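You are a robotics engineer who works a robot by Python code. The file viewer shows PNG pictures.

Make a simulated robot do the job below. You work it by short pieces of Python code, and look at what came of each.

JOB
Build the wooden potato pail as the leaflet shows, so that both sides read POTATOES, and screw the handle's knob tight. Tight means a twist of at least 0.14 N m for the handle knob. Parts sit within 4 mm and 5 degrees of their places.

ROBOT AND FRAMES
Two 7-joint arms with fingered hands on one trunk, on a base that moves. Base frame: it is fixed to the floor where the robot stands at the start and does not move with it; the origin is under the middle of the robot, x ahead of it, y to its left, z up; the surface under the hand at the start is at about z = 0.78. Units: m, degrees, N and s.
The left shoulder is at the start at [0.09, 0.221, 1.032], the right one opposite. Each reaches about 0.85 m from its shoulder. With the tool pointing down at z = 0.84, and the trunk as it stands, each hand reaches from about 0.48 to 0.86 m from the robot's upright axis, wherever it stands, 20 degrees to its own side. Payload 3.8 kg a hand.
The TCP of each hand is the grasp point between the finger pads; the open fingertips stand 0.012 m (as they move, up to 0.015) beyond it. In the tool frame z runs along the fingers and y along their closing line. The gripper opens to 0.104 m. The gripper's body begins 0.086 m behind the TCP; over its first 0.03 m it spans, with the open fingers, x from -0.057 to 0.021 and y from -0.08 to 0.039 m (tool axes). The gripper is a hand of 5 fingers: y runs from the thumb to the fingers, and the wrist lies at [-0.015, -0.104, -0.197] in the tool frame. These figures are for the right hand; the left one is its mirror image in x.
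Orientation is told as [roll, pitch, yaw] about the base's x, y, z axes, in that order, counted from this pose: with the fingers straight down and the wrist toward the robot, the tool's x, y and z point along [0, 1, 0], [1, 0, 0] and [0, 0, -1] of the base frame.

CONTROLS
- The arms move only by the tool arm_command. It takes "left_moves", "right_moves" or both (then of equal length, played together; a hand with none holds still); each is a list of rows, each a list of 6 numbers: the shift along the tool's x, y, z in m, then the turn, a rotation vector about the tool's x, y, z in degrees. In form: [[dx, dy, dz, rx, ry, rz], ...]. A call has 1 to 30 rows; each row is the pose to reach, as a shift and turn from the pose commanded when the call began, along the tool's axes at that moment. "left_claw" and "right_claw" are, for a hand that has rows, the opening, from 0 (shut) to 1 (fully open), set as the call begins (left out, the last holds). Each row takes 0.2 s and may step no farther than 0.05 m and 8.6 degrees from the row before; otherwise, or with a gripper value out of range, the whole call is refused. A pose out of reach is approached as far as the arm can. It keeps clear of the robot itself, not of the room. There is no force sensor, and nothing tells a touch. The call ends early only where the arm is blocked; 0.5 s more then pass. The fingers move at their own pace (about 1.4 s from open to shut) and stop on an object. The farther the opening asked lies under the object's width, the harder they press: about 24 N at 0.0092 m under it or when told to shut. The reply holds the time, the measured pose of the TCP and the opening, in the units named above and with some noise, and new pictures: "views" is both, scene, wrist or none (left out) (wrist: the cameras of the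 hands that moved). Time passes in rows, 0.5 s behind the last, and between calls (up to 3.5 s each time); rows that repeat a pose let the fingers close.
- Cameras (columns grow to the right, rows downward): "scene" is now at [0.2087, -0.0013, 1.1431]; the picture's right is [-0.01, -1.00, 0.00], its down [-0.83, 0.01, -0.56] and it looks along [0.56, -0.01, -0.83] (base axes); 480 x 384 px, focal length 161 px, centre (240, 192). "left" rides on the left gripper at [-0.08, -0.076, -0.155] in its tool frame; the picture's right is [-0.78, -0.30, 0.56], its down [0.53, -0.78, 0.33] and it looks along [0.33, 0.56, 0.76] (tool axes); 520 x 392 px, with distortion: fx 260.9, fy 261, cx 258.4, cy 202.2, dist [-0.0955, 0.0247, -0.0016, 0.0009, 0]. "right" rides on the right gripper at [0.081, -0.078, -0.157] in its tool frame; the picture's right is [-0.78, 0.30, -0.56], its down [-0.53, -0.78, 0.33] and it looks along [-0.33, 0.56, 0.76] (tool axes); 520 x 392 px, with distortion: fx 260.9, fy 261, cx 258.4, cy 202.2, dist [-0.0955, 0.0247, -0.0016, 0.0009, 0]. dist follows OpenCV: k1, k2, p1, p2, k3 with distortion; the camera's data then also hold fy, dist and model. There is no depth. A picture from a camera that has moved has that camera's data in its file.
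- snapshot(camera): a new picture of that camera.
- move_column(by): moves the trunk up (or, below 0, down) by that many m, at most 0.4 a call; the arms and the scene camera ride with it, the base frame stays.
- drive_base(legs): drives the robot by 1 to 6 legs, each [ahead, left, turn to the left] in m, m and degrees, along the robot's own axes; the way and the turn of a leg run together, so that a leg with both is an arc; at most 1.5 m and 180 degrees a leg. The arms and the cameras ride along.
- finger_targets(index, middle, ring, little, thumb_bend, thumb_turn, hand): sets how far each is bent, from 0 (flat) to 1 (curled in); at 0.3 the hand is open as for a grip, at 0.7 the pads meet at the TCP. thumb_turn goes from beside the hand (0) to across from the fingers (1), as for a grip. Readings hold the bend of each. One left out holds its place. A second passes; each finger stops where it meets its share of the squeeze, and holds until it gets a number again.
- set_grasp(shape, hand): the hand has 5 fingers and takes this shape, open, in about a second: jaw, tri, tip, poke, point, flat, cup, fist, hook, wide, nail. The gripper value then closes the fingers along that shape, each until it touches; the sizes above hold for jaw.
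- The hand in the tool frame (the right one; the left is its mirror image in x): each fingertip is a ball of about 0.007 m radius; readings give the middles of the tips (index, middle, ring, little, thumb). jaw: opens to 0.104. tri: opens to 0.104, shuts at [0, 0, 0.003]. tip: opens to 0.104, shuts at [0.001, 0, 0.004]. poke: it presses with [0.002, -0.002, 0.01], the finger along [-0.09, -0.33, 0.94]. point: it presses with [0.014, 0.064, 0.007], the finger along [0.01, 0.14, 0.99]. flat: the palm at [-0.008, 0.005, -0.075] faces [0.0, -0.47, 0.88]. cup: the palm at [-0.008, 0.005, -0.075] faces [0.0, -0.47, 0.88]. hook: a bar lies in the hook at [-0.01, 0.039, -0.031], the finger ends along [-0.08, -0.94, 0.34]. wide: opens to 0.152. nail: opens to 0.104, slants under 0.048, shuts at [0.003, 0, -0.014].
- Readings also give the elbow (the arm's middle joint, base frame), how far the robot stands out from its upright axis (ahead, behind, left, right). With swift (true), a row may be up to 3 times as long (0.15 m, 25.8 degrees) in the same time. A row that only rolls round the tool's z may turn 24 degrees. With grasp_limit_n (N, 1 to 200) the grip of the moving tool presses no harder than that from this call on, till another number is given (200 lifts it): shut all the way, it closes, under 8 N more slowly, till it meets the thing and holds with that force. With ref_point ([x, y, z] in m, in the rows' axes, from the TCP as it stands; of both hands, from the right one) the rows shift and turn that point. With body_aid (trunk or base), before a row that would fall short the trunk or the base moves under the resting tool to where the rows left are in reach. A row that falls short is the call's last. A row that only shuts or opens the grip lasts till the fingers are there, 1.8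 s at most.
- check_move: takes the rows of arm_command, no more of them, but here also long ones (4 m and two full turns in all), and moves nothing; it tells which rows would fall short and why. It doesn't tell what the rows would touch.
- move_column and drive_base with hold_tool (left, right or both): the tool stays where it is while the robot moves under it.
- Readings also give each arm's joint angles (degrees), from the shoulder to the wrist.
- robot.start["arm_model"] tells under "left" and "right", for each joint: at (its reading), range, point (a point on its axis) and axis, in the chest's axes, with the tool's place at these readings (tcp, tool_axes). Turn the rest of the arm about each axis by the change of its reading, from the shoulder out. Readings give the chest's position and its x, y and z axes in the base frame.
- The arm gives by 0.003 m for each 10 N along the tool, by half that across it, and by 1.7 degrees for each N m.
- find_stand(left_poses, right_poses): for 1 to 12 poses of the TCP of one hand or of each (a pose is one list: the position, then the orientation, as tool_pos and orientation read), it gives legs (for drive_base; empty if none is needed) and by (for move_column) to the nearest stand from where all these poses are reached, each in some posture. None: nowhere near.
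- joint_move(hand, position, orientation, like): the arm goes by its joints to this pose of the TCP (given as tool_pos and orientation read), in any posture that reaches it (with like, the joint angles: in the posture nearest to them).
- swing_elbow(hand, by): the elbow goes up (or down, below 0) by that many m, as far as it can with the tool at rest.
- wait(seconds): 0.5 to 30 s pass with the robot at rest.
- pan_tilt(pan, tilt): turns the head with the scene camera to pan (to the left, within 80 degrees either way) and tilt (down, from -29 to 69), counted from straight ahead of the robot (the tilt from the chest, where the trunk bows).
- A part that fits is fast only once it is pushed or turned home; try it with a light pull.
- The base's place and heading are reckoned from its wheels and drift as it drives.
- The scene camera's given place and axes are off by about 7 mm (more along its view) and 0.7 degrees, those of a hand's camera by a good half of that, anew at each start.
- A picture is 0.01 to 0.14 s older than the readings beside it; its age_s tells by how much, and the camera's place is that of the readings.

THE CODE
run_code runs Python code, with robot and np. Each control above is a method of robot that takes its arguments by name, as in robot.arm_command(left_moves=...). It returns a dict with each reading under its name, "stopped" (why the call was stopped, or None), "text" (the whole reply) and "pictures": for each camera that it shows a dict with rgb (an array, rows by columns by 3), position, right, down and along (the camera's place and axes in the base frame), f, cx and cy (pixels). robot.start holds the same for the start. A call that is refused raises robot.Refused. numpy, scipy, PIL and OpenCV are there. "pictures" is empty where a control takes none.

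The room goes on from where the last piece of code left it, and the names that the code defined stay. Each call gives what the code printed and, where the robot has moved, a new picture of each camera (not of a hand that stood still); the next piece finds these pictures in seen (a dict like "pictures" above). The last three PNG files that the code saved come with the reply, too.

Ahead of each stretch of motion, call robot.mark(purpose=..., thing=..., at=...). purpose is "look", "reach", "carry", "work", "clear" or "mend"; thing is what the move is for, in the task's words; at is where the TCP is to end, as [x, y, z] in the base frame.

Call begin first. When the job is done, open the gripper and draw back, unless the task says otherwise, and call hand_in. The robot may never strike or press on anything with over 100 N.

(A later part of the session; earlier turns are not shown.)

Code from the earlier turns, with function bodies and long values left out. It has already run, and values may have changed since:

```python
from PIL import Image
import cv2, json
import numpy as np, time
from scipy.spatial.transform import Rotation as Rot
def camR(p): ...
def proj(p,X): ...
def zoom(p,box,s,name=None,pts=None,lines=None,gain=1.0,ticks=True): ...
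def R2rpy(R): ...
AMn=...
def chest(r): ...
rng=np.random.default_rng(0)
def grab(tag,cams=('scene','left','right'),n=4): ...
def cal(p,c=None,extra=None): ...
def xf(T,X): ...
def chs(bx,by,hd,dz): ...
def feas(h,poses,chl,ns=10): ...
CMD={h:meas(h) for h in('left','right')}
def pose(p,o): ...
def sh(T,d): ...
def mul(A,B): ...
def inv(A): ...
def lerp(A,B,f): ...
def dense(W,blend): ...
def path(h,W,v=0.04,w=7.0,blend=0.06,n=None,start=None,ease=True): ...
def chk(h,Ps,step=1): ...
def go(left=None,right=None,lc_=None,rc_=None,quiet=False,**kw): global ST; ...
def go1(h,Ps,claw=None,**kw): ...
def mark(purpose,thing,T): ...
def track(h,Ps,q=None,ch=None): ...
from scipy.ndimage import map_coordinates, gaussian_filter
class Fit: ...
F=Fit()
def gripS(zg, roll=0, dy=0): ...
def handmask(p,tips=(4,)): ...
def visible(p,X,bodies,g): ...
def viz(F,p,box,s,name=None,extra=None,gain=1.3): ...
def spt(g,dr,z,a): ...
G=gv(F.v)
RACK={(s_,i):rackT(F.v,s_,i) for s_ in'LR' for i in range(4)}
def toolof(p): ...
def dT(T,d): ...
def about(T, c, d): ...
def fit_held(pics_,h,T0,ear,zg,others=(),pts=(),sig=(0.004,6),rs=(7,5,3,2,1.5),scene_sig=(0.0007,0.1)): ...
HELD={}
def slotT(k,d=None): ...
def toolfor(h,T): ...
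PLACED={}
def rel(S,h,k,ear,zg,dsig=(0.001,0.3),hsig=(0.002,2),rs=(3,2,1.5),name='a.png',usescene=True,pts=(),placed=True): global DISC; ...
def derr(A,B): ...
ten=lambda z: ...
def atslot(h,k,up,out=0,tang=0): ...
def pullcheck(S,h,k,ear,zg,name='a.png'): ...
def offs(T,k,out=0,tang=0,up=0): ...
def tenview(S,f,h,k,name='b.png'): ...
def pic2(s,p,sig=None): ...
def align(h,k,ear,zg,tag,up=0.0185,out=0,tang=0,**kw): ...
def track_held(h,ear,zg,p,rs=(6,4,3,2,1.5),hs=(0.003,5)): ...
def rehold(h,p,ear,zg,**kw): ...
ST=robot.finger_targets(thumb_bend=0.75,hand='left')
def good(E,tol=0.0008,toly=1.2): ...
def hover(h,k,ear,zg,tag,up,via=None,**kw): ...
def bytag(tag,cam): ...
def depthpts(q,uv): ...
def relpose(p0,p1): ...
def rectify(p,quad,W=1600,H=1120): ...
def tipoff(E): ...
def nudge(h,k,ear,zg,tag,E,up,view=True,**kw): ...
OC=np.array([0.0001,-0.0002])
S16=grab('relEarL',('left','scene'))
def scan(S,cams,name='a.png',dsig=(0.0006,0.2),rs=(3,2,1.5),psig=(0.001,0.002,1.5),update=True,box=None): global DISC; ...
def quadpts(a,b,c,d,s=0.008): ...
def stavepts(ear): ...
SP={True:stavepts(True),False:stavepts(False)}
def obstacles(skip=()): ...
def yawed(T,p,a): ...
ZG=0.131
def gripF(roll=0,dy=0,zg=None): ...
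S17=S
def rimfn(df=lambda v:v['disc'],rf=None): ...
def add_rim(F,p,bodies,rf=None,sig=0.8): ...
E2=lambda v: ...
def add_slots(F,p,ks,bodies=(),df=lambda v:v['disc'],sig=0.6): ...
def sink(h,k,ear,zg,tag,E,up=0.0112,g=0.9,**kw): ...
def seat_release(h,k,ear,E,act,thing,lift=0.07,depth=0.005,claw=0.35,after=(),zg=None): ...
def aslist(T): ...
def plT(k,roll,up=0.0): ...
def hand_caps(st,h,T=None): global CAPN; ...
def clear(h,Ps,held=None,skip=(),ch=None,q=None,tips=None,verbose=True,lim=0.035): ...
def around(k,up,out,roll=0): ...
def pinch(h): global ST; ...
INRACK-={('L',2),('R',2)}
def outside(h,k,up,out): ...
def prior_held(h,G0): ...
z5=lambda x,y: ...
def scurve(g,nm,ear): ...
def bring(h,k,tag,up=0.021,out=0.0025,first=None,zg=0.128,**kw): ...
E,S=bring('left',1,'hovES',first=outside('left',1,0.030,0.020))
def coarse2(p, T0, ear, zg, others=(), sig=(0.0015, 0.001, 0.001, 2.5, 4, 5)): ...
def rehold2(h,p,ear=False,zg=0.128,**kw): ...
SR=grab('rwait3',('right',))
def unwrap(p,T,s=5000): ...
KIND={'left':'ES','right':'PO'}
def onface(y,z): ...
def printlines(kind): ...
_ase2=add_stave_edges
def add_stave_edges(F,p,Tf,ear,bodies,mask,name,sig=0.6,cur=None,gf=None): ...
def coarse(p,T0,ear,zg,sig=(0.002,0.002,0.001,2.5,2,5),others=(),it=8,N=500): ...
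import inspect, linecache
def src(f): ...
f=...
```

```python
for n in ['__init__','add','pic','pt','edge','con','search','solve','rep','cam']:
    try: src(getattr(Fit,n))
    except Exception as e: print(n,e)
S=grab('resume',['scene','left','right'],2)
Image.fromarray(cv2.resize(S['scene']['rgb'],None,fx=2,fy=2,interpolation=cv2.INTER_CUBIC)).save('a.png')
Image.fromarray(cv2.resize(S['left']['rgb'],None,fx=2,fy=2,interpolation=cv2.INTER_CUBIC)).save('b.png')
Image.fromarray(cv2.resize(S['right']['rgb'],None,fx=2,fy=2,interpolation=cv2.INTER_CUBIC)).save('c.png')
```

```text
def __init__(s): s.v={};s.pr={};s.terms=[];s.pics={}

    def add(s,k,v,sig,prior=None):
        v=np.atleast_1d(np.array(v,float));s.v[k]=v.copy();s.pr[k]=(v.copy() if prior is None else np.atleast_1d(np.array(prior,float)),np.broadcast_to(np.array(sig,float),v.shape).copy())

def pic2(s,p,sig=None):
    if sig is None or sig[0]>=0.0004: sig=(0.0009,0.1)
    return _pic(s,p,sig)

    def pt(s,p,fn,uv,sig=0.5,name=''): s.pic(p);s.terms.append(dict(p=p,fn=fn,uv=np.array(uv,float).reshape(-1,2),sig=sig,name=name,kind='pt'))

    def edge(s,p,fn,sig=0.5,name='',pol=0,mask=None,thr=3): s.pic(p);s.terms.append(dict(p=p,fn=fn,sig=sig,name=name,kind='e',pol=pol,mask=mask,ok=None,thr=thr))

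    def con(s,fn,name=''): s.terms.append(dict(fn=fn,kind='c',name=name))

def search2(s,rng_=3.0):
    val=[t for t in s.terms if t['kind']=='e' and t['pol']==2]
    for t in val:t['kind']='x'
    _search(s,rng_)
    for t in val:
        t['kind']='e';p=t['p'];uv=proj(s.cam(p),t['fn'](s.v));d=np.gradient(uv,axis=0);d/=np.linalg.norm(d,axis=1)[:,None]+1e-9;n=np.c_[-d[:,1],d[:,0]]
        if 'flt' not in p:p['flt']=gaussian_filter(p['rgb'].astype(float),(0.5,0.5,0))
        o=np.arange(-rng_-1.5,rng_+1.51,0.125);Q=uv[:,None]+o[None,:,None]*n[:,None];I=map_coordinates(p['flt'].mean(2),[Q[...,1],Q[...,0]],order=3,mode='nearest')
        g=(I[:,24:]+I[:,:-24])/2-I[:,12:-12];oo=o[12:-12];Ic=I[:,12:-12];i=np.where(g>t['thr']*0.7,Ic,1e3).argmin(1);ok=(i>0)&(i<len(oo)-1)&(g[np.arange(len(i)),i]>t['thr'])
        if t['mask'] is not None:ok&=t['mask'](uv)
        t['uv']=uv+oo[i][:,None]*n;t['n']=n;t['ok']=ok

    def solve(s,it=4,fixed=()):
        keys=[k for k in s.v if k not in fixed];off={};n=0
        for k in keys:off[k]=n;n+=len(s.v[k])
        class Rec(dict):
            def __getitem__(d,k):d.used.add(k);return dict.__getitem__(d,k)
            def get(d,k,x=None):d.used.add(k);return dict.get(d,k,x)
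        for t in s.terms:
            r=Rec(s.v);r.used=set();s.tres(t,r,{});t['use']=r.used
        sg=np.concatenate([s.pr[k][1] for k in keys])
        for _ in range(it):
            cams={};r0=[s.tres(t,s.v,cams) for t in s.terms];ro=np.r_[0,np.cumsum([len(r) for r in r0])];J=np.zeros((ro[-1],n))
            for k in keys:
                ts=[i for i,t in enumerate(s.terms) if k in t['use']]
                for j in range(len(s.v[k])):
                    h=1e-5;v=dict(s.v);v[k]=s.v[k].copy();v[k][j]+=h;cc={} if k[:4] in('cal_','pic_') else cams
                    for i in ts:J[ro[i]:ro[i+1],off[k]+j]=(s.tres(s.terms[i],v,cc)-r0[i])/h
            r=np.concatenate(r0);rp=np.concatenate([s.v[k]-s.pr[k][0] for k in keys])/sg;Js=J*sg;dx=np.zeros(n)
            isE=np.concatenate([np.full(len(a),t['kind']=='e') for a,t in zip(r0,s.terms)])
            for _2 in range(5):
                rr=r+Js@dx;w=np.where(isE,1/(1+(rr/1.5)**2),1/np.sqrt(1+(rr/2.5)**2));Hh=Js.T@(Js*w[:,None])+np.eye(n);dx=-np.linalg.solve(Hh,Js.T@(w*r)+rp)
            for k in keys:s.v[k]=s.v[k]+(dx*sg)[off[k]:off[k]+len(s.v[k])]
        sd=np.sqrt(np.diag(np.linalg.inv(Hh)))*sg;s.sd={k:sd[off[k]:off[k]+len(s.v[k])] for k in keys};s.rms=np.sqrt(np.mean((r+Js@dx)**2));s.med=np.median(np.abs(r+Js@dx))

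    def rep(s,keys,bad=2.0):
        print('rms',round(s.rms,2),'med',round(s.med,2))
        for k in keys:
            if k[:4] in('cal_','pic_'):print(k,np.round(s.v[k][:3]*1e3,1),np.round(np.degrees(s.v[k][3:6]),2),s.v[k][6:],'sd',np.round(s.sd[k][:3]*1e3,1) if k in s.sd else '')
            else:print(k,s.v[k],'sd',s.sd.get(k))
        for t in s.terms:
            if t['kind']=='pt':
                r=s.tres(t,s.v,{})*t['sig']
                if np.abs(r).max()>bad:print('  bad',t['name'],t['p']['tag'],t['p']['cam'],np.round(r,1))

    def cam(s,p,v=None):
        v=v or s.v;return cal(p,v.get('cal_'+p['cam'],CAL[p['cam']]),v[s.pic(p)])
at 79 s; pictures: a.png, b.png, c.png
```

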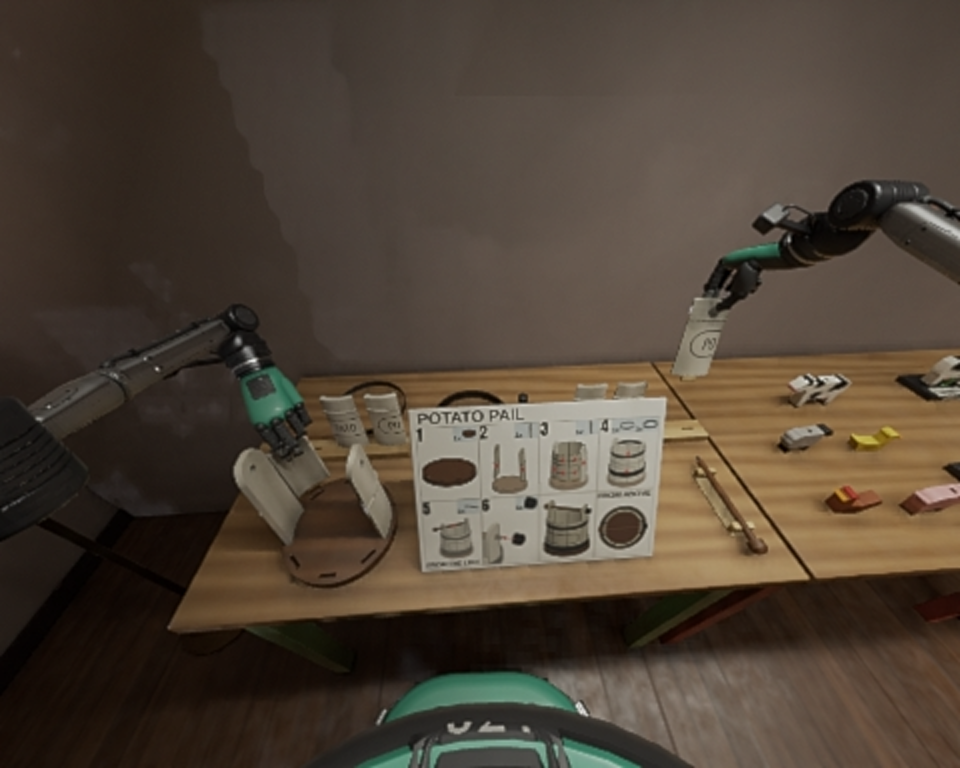

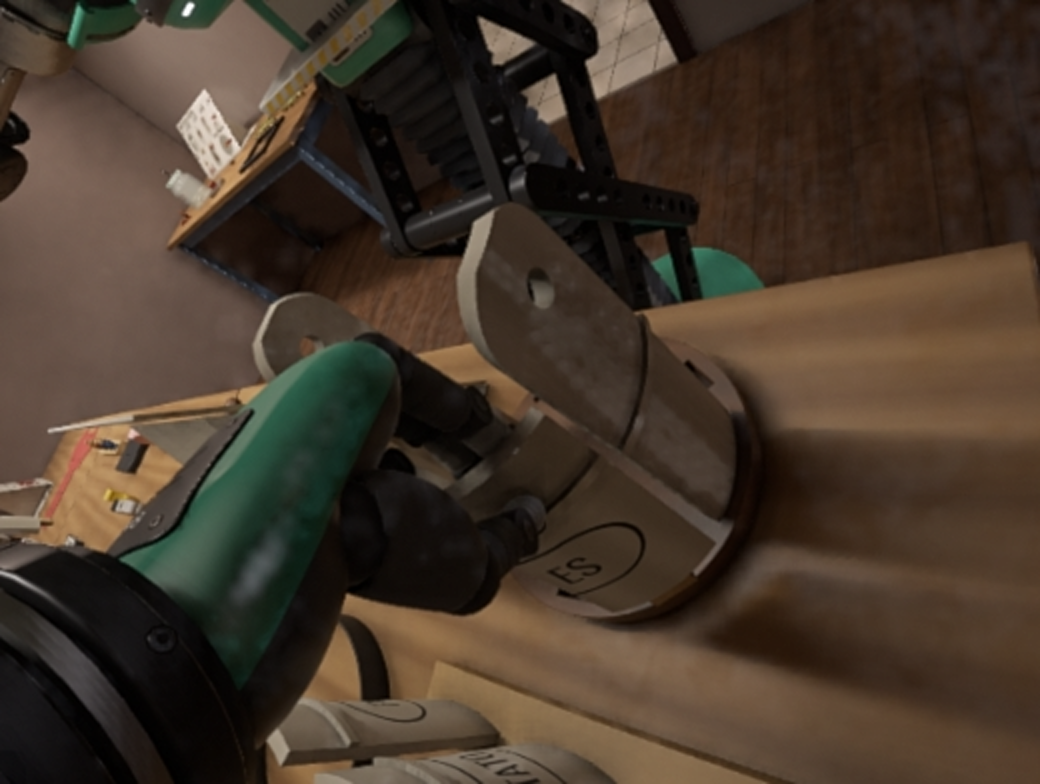

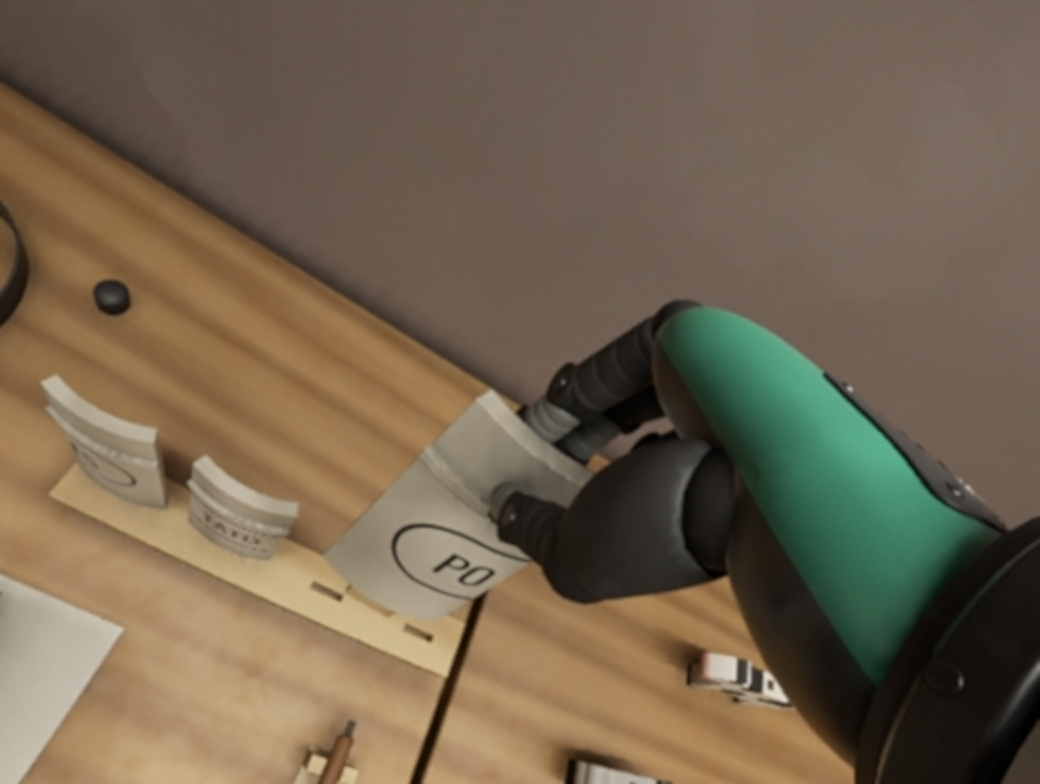

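```python
E,f=rel(S,'left',1,False,0.128,dsig=(0.0003,0.1),hsig=(0.0015,2),rs=(4,3,2,1.5))
print(OC, ST['left_bend'],ST['left_fingertips'],ST['left_opening'], ST['left_joint angles'])
print(G)
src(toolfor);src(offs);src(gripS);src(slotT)
```

```text
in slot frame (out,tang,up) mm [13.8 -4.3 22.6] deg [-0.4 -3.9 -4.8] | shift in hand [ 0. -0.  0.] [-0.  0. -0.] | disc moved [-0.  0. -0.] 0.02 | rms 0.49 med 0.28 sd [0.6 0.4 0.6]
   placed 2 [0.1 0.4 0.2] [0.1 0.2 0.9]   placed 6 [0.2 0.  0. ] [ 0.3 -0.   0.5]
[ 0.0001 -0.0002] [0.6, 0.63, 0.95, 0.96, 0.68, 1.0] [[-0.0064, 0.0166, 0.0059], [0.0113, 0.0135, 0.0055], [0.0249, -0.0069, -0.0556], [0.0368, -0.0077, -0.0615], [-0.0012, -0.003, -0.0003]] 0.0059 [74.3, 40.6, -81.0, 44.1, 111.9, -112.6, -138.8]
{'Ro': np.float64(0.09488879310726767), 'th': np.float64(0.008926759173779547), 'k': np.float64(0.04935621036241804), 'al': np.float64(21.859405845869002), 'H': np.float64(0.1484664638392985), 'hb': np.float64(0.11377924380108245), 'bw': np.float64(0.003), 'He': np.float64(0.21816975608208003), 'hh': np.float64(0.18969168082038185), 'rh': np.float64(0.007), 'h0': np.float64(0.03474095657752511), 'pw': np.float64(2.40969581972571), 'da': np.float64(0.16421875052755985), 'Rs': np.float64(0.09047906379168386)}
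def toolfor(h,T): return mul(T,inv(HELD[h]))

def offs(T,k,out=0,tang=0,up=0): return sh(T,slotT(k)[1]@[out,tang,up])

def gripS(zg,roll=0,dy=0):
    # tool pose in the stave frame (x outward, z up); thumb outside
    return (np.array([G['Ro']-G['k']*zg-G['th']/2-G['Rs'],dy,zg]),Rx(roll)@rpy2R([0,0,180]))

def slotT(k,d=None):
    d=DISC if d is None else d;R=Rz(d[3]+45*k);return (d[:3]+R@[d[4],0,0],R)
at 79 s; pictures: a.png
```

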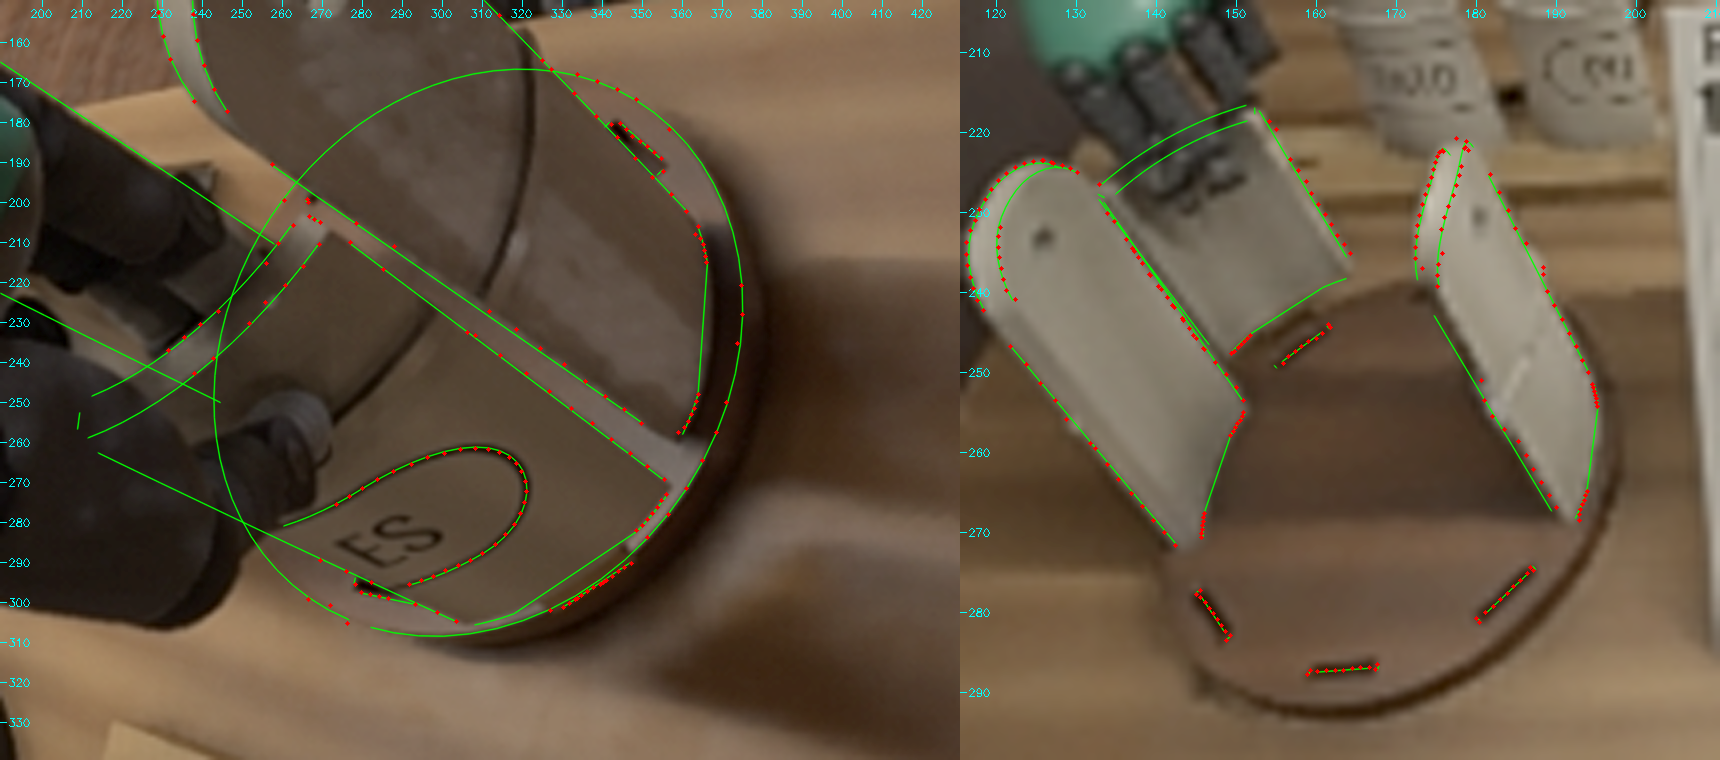

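```python
mark('carry','ES stave',atslot('left',1,0.0))
E,S=bring('left',1,'hovES2',up=0.0195,out=0.001,first=outside('left',1,0.021,0.007))
print(ST['left_joint angles'],ST['left_fingertips'])
```

```text
left 5 rows; ik err 0.0 q end [  73.   40.  -82.   40.  116. -113. -138.] | slot2-held 2@4, slot2-f0 5@2
in slot frame (out,tang,up) mm [ 0.9  0.5 20. ] deg [ 0.2 -0.2 -0.9] | shift in hand [ 0.  -0.1 -0.2] [ 0.1 -0.2 -0.5] | disc moved [-0.1 -0.1 -0. ] -0.00 | rms 0.53 med 0.26 sd [0.6 0.4 0.6]
   placed 2 [0.  0.1 0.3] [0.1 0.3 0.7]   placed 6 [ 0.2  0.  -0.1] [ 0.3 -0.1  0.4]
tip off [0.89 0.75]
[72.7, 40.0, -79.2, 40.3, 114.6, -114.0, -137.2] [[-0.0064, 0.0166, 0.0059], [0.0114, 0.0145, 0.0066], [0.0249, -0.0069, -0.0556], [0.0368, -0.0077, -0.0615], [-0.0012, -0.0026, -0.0015]]
at 81 s; pictures: scene, left, a.png, b.png
```

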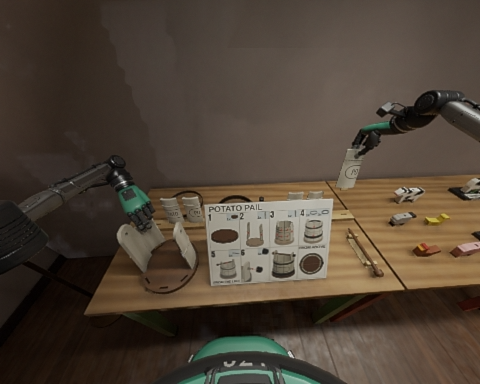

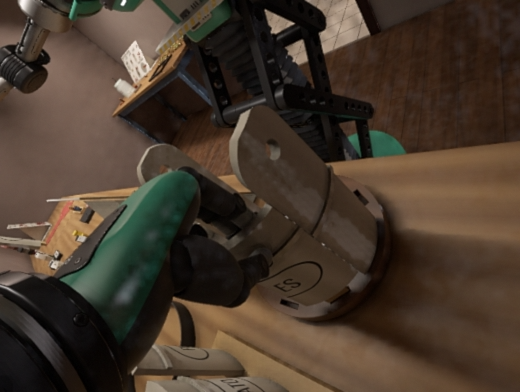

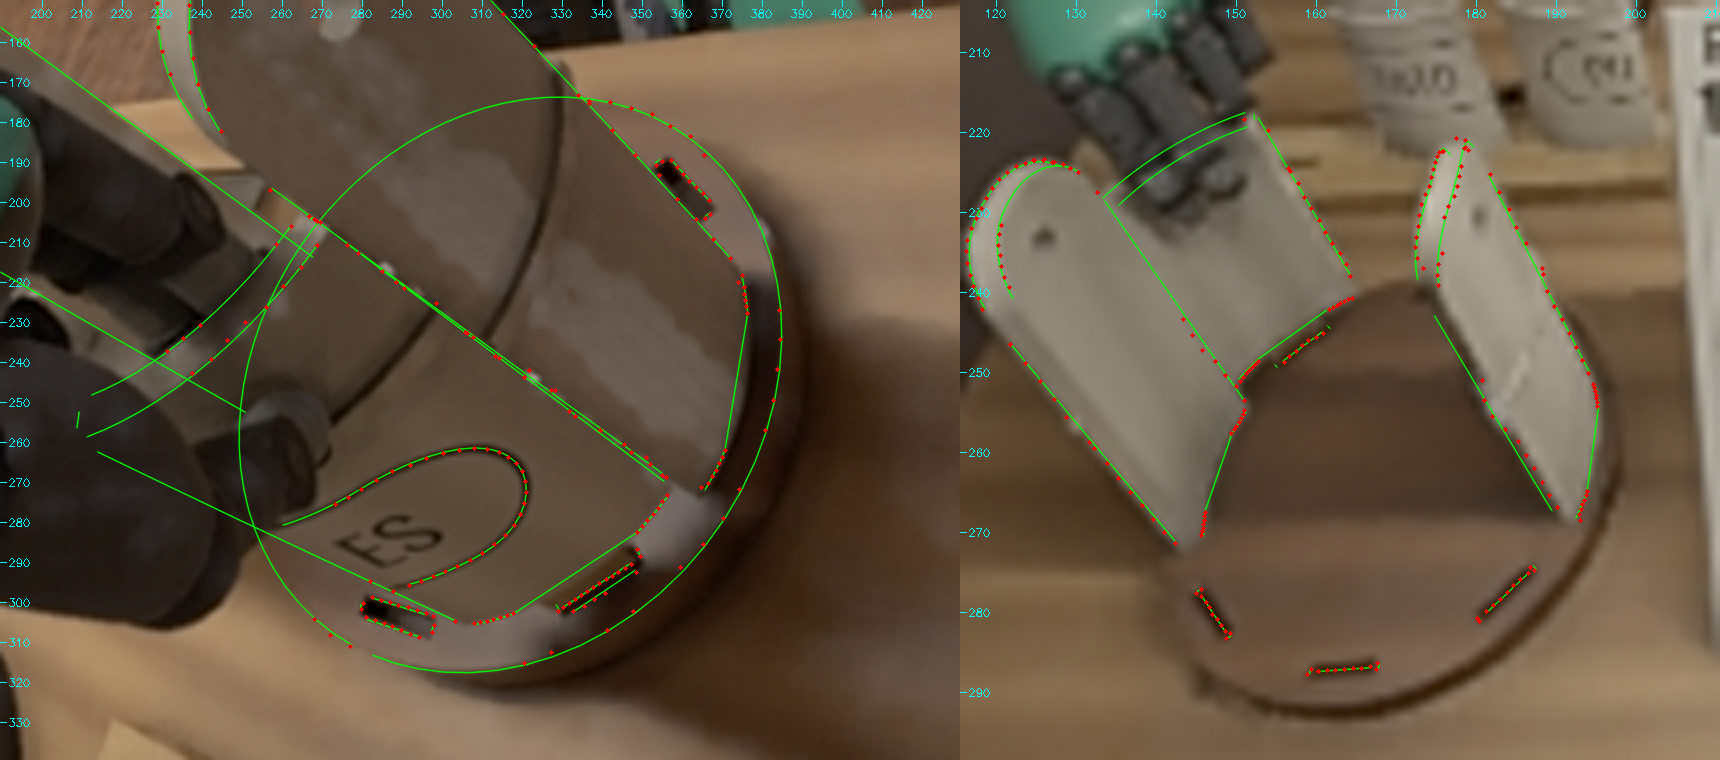

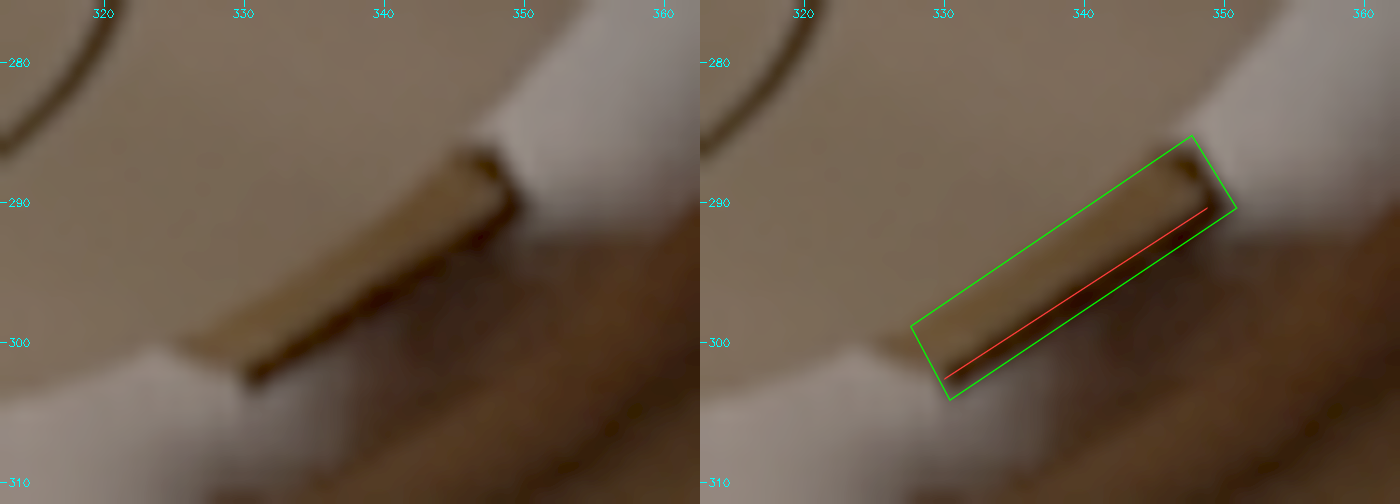

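```python
E,act,S=sink('left',1,False,0.128,'sinkES',E,hsig=(0.0015,2),rs=(4,3,2,1.5))
print(ST['left_joint angles'],ST['left_fingertips'])
```

```text
in slot frame (out,tang,up) mm [ 0.1 -0.8  9.5] deg [ 0.5 -0.4 -1.5] | shift in hand [ 0.2  0.3 -0.3] [ 0.2 -0.3 -0.5] | disc moved [-0.1 -0.2  0. ] 0.03 | rms 0.47 med 0.22 sd [0.6 0.4 0.6]
   placed 2 [0.1 0.1 0.3] [0.1 0.2 0.8]   placed 6 [ 0.2  0.  -0. ] [ 0.2 -0.   0.4]
fit vs cmd (array([ 0.6, -1. , -1.4]), array([0.03, 0.12, 0.01]))
[72.0, 38.7, -79.3, 38.4, 114.0, -113.5, -138.4] [[-0.0064, 0.0166, 0.0059], [0.0114, 0.0145, 0.0066], [0.0249, -0.0069, -0.0556], [0.0368, -0.0077, -0.0615], [-0.0012, -0.0026, -0.0015]]
at 82 s; pictures: scene, left, a.png
```

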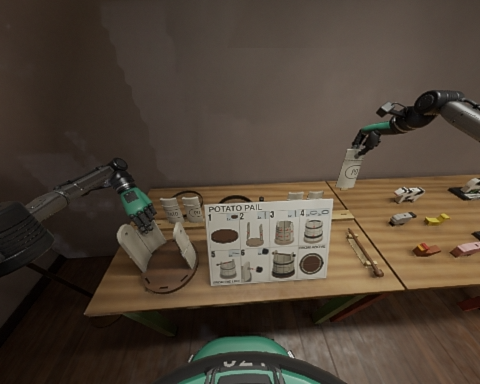

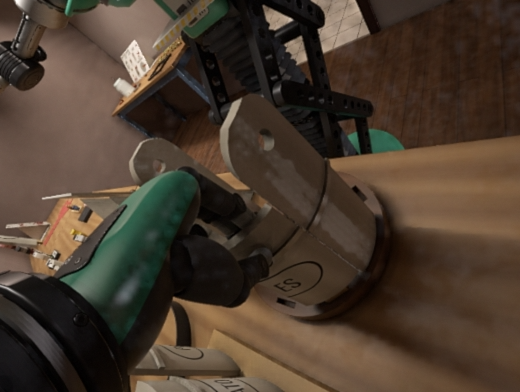

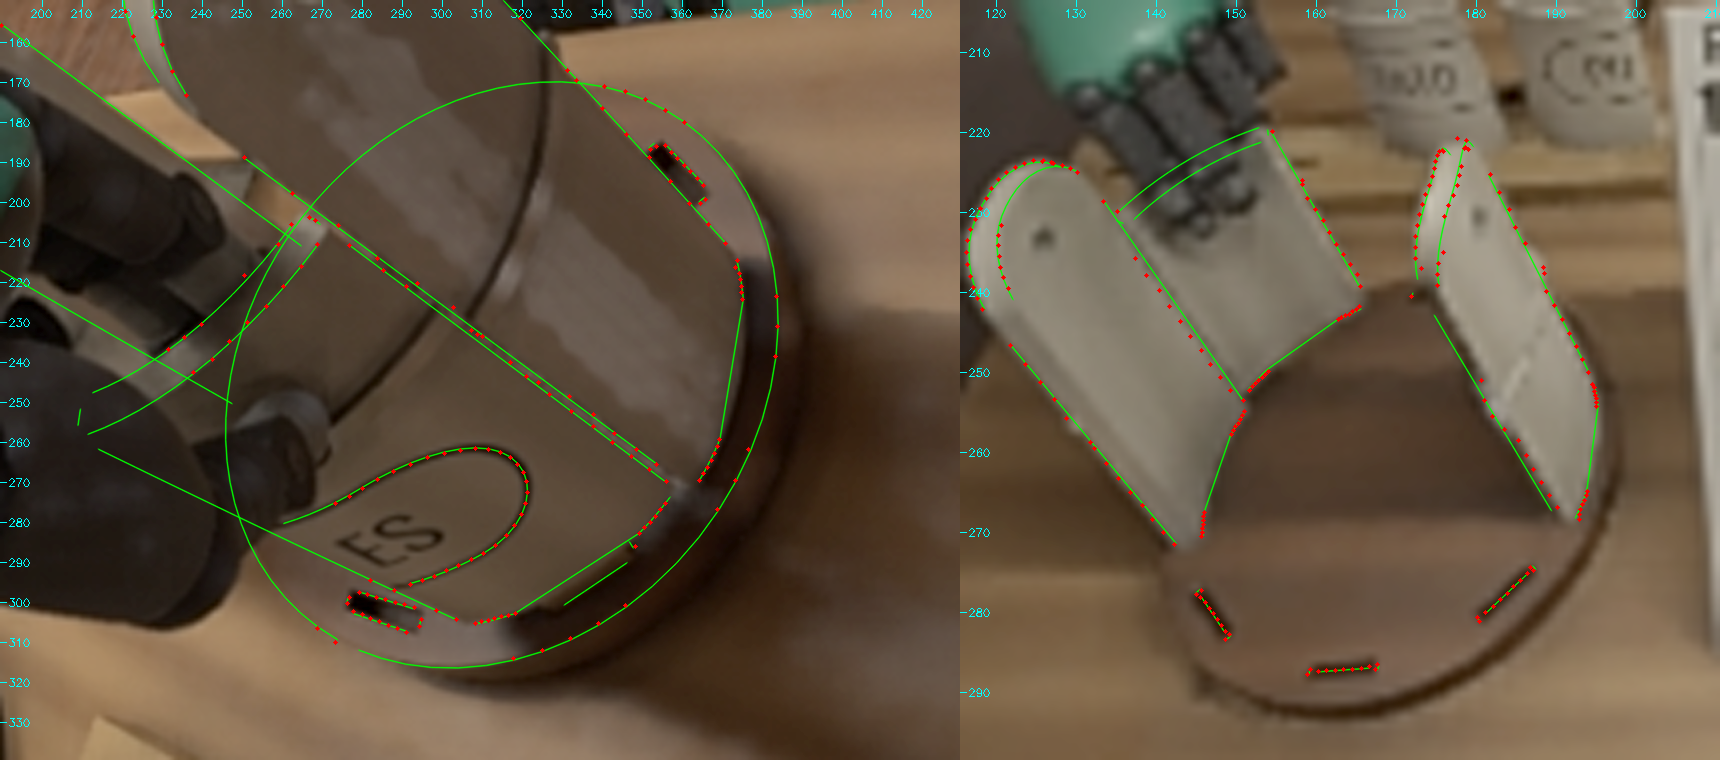

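```python
print(INRACK,{k:(np.round(v[0],4),np.round(R2rpy(v[1]),1)) for k,v in RACK.items()},ZG)
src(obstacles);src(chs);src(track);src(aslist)
ch=chest(ST)
for roll in(-25,-20,-15,-10,-5,0,5):
    key=[k for k in INRACK if k[1]==1 and k[0] in('L','left')][0]
    g=mul(RACK[key],gripF(roll));ps=[aslist(g),aslist(sh(g,[0,0,0.05])),aslist(plT(0,roll)),aslist(plT(0,roll,0.03))]
    m,q=feas('left',ps,[ch]);print(roll,np.round(m,0),np.round(q[0,0]),np.round(q[0,2]))
```

```text
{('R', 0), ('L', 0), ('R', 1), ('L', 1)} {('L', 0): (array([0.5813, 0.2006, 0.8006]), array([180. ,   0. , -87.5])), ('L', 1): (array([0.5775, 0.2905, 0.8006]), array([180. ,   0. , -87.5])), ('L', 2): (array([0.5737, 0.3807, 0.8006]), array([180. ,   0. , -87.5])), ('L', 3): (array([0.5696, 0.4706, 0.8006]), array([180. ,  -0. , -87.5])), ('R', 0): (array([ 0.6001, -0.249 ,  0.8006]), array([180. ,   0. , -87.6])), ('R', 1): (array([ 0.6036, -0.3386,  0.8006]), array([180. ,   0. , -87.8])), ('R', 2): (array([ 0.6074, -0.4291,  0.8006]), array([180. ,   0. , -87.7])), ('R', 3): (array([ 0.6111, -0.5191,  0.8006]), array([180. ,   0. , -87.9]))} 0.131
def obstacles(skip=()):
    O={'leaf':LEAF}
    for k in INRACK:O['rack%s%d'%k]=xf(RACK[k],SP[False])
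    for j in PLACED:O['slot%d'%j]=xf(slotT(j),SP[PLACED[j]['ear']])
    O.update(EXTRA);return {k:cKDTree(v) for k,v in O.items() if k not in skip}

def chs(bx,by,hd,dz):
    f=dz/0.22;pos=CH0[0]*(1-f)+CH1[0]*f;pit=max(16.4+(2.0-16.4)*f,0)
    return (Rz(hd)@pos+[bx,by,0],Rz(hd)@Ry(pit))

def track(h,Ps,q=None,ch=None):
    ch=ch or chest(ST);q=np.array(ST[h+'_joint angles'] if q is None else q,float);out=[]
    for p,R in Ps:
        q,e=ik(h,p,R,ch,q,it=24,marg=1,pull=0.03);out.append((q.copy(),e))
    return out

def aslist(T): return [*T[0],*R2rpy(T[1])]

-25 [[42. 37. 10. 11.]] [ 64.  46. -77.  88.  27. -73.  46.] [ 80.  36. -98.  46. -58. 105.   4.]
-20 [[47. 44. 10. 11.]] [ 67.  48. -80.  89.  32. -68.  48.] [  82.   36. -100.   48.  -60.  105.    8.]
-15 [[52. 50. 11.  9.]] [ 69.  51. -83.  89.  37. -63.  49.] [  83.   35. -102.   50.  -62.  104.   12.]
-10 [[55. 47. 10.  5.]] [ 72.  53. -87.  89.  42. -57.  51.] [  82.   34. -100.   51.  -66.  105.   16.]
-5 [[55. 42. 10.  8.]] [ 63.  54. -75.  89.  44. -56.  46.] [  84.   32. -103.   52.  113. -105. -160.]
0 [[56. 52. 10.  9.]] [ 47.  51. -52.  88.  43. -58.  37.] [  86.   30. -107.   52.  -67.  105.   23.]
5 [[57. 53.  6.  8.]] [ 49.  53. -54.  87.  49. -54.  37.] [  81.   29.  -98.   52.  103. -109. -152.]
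at 82 s; pictures: none, as the robot has not moved
```

```python
print(AMn['left']['rg'].T)
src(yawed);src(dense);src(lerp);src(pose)
print(np.round(aslist(CMD['left']),3))
for roll in(-15,-10,-5,0):
    g=mul(RACK['L',1],gripF(roll));print(roll,np.round(aslist(g),3),np.round(aslist(plT(0,roll)),3))
```

```text
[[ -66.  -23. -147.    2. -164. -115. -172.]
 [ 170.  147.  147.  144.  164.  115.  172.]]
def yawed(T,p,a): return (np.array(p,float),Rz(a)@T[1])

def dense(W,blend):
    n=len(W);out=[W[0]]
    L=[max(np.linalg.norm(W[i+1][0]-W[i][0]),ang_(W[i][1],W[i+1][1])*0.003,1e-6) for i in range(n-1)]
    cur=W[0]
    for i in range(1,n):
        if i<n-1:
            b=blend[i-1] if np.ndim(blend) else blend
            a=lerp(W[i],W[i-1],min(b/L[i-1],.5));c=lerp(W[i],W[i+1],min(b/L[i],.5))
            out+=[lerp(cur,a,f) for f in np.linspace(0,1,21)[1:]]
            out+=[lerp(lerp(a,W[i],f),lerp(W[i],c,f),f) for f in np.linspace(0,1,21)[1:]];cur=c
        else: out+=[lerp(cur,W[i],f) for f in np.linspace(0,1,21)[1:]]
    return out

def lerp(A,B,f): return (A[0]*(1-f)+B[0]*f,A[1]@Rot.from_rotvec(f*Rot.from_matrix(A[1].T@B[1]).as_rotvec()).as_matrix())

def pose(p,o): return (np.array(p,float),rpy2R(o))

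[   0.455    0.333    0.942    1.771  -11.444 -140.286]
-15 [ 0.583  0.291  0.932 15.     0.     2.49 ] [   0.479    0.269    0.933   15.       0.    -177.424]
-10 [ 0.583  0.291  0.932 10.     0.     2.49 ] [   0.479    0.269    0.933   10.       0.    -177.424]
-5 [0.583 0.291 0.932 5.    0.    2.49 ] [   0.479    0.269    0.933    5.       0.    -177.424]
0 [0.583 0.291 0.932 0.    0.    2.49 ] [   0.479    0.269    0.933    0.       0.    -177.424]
at 82 s; pictures: none, as the robot has not moved
```

```python
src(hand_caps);print(CAPN)
seat=(np.r_[CMD['left'][0][:2],act[0][2]-E[0][2]+0.0005],CMD['left'][1])
tipsO=[[-0.0064,0.026,0.006],[0.011,0.026,0.006],[0.0249,-0.0069,-0.0556],[0.0368,-0.0077,-0.0615],[-0.001,-0.026,0.003]]
PLACED[1]=dict(ear=False)
for roll in(-10,-5):
    g=mul(RACK['L',1],gripF(roll));u=sh(seat,[0.004,0.0,0.055]);pre=sh(g,[0,0,0.045])
    mid=lerp(u,pre,0.5);mid=sh(mid,[0,0,0.025])
    Ps=path('left',[u,mid,pre,sh(g,[0,0,0.03])],v=0.025,w=8,start=seat,blend=0.025)
    b,tr=clear('left',Ps,tips=tipsO)
    q=tr[-1][0]
    old=HELD['left'];HELD['left']=inv(gripF(roll))
    a=sh(g,[0,0,0.05]);tg=outside('left',0,0.04,0.03)
    m1=lerp(a,tg,0.5) if False else yawed(a,(a[0]+tg[0])/2+[0,0,0.01],-90)
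    P2=path('left',[a,m1,tg,outside('left',0,0.0,0.0)],start=g)
    clear('left',P2,SP[False],skip=('rackL1',),q=q)
    HELD['left']=old
del PLACED[1]
```

```text
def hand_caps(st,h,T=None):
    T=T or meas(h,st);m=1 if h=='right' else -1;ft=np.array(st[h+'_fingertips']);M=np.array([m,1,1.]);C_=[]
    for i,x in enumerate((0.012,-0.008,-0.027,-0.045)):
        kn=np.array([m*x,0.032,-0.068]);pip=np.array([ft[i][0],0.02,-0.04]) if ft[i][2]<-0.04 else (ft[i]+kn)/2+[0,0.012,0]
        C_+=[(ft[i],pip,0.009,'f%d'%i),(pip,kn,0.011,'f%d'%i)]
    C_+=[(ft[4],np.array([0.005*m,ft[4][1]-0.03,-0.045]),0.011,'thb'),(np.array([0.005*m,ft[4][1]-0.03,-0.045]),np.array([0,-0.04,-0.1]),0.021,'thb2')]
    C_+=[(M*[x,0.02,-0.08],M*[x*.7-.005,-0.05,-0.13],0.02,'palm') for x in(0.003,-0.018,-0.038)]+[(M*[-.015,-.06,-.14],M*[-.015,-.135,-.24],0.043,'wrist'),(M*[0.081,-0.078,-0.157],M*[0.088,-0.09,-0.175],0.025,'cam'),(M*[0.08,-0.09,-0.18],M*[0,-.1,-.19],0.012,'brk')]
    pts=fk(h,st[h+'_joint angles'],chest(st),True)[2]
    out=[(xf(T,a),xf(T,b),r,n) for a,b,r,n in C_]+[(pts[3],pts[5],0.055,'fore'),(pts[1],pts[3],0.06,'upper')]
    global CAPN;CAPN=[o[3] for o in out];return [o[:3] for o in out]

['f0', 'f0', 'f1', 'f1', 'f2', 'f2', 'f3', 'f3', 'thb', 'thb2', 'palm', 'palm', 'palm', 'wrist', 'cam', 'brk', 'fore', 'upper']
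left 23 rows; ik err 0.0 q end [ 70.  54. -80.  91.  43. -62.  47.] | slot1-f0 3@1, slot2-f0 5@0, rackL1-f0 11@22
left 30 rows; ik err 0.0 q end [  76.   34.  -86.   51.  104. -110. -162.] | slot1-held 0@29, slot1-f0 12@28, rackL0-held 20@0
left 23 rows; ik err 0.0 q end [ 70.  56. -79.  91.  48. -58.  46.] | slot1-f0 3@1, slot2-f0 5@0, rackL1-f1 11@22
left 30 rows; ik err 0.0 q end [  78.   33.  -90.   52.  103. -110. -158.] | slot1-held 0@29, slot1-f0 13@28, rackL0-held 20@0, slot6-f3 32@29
at 82 s; pictures: none, as the robot has not moved
```

```python
def seat2(h,k,E,act,thing,W,nxt,at,lift=0.055,depth=0.005,claw=0.35,v=0.025,w=8,blend=0.025,other=None):
    seat=(np.r_[CMD[h][0][:2],act[0][2]-E[0][2]+0.0005],CMD[h][1]);tgt=sh(seat,[0,0,-depth])
    mark('work',thing,seat);go1(h,path(h,[tgt],v=0.005,ease=False),quiet=True)
    Sx=grab('seat%d'%k,(h,'scene'),2)
    u=sh(seat,[0,0,lift]);mark('clear',thing,u)
    PLACED[k]=dict(ear=False)
    Ps=path(h,[u]+W(u),v=v,w=w,start=seat,blend=blend)
    go1(h,[sh(seat,[0,0,-0.003]),sh(seat,[0,0,-0.002]),sh(seat,[0,0,-0.001])]+Ps,claw=claw)
    return Sx
roll=-5;g=mul(RACK['L',1],gripF(roll));pre=sh(g,[0,0,0.045])
Sx=seat2('left',1,E,act,'ES stave',lambda u:[sh(lerp(u,pre,0.5),[0,0,0.025]),pre,sh(g,[0,0,0.03])],None,None)
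S=grab('preTATO',('left','scene'))
f=scan(S,['scene'])
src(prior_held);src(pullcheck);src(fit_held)
```

```text
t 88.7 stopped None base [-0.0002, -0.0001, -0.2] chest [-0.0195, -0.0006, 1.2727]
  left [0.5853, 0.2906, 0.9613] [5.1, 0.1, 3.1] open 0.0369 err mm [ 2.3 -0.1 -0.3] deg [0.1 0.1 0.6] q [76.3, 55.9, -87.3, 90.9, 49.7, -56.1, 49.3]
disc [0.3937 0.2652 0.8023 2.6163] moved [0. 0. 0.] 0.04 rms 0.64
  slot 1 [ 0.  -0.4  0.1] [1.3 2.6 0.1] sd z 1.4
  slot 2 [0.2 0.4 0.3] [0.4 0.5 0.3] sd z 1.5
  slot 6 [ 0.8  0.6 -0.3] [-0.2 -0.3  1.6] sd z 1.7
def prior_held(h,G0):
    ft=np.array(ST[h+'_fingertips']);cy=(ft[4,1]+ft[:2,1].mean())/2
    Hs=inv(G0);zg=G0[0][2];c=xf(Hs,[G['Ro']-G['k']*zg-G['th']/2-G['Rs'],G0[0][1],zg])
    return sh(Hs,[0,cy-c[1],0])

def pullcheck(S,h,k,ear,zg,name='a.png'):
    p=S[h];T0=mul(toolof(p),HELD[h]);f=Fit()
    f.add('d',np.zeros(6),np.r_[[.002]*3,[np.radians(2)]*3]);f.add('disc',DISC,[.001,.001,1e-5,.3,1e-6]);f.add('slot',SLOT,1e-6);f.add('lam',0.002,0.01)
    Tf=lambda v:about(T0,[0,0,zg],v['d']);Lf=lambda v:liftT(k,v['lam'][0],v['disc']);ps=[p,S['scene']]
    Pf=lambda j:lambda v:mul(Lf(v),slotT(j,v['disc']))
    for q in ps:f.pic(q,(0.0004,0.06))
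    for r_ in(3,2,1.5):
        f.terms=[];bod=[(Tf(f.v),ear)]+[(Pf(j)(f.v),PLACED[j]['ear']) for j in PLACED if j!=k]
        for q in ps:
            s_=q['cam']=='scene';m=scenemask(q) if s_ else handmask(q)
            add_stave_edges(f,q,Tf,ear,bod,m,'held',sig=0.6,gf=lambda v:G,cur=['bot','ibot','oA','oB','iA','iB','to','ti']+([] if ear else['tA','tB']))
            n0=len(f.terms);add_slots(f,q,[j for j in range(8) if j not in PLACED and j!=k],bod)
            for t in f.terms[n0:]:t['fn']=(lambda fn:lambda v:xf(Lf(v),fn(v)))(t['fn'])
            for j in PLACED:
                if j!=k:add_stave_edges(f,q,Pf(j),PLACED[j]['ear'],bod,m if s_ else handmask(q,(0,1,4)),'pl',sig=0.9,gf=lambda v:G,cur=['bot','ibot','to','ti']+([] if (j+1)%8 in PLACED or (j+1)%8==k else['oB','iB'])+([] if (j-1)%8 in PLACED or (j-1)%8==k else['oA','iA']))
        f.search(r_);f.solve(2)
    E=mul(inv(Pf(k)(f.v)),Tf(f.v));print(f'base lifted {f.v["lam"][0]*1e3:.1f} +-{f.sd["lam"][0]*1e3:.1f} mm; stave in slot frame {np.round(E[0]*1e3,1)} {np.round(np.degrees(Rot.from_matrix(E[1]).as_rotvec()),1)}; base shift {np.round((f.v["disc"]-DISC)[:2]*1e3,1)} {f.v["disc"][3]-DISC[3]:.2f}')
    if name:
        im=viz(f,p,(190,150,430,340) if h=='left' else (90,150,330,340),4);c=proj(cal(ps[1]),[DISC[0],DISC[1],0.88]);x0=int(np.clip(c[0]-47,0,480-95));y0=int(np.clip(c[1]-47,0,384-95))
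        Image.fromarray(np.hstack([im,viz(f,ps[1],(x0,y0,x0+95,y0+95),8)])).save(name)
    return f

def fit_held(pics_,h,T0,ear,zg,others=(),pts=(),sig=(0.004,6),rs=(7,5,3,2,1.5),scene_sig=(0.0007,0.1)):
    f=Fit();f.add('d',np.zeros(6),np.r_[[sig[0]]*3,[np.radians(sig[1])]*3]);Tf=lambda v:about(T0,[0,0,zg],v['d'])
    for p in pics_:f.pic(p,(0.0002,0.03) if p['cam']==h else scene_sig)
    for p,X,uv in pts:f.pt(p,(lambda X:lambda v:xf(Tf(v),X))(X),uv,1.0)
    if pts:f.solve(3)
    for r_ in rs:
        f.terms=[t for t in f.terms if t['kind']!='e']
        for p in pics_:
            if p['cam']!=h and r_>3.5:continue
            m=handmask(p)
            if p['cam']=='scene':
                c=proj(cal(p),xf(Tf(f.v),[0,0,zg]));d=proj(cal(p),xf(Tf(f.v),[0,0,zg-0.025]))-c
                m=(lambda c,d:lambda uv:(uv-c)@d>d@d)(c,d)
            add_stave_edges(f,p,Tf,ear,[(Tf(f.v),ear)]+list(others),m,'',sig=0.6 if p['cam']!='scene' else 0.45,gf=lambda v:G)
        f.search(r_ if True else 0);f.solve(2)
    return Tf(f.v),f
at 89 s; pictures: scene, left, a.png
```

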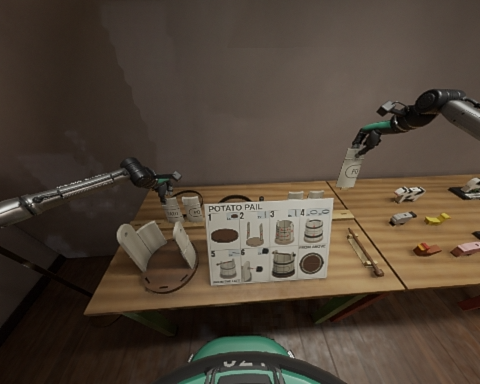

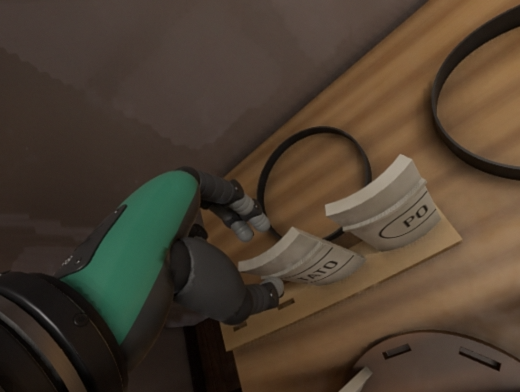

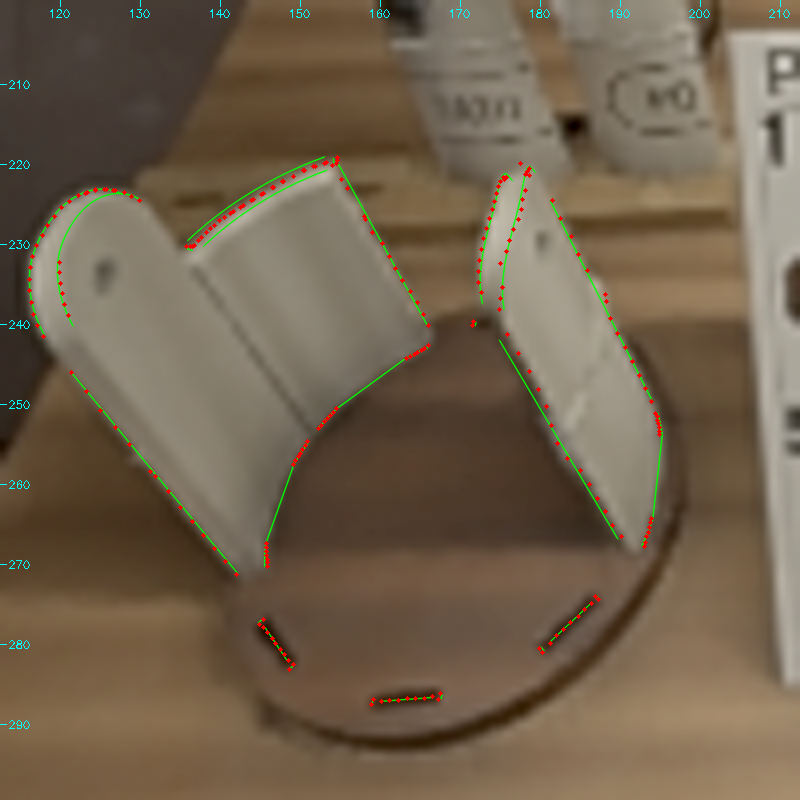

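```python
def rackfit(S,h,keys,name='a.png',sig=(0.002,1.0),rs=(4,3,2,1.5),update=True,box=None):
    p=S[h];f=Fit();f.pic(p)
    for k in keys:f.add('r%s%d'%k,np.zeros(6),np.r_[sig[0],sig[0],0.001,np.radians([0.7,0.7,sig[1]])])
    Pf=lambda k:lambda v:dT(RACK[k],v['r%s%d'%k])
    for r_ in rs:
        f.terms=[];bod=[(Pf(k)(f.v),False) for k in keys]
        for k in keys:add_stave_edges(f,p,Pf(k),False,bod,handmask(p),'r',sig=0.6,gf=lambda v:G,cur=['bot','oA','oB','iA','iB','to','ti','tA','tB'])
        f.search(r_);f.solve(2)
    e=f.v[f.pic(p)];q0=cal(p);q1=f.cam(p);Tt=toolof(p);Tt2=mul(mul((q1['position'],camR(q1).T),inv((q0['position'],camR(q0).T))),Tt)
    for k in keys:
        print(k,np.round(f.v['r%s%d'%k][:3]*1e3,1),np.round(np.degrees(f.v['r%s%d'%k][3:]),1))
        if update:RACK[k]=Pf(k)(f.v)
    print('rms',round(f.rms,2),'tool vs cmd',derr(Tt2,CMD[h]))
    if name:Image.fromarray(viz(f,p,box or ((200,130,460,330) if h=='left' else (60,130,320,330)),4)).save(name)
    return f,Tt2
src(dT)
KIND['left']='TATO'
f,Tt2=rackfit(S,'left',[('L',1),('L',0)])
```

```text
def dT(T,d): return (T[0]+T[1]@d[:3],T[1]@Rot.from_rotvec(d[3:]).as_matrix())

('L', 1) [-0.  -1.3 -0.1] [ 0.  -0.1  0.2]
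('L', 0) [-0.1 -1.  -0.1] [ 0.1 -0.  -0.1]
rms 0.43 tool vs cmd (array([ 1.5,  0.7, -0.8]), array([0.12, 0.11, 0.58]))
at 89 s; pictures: a.png
```

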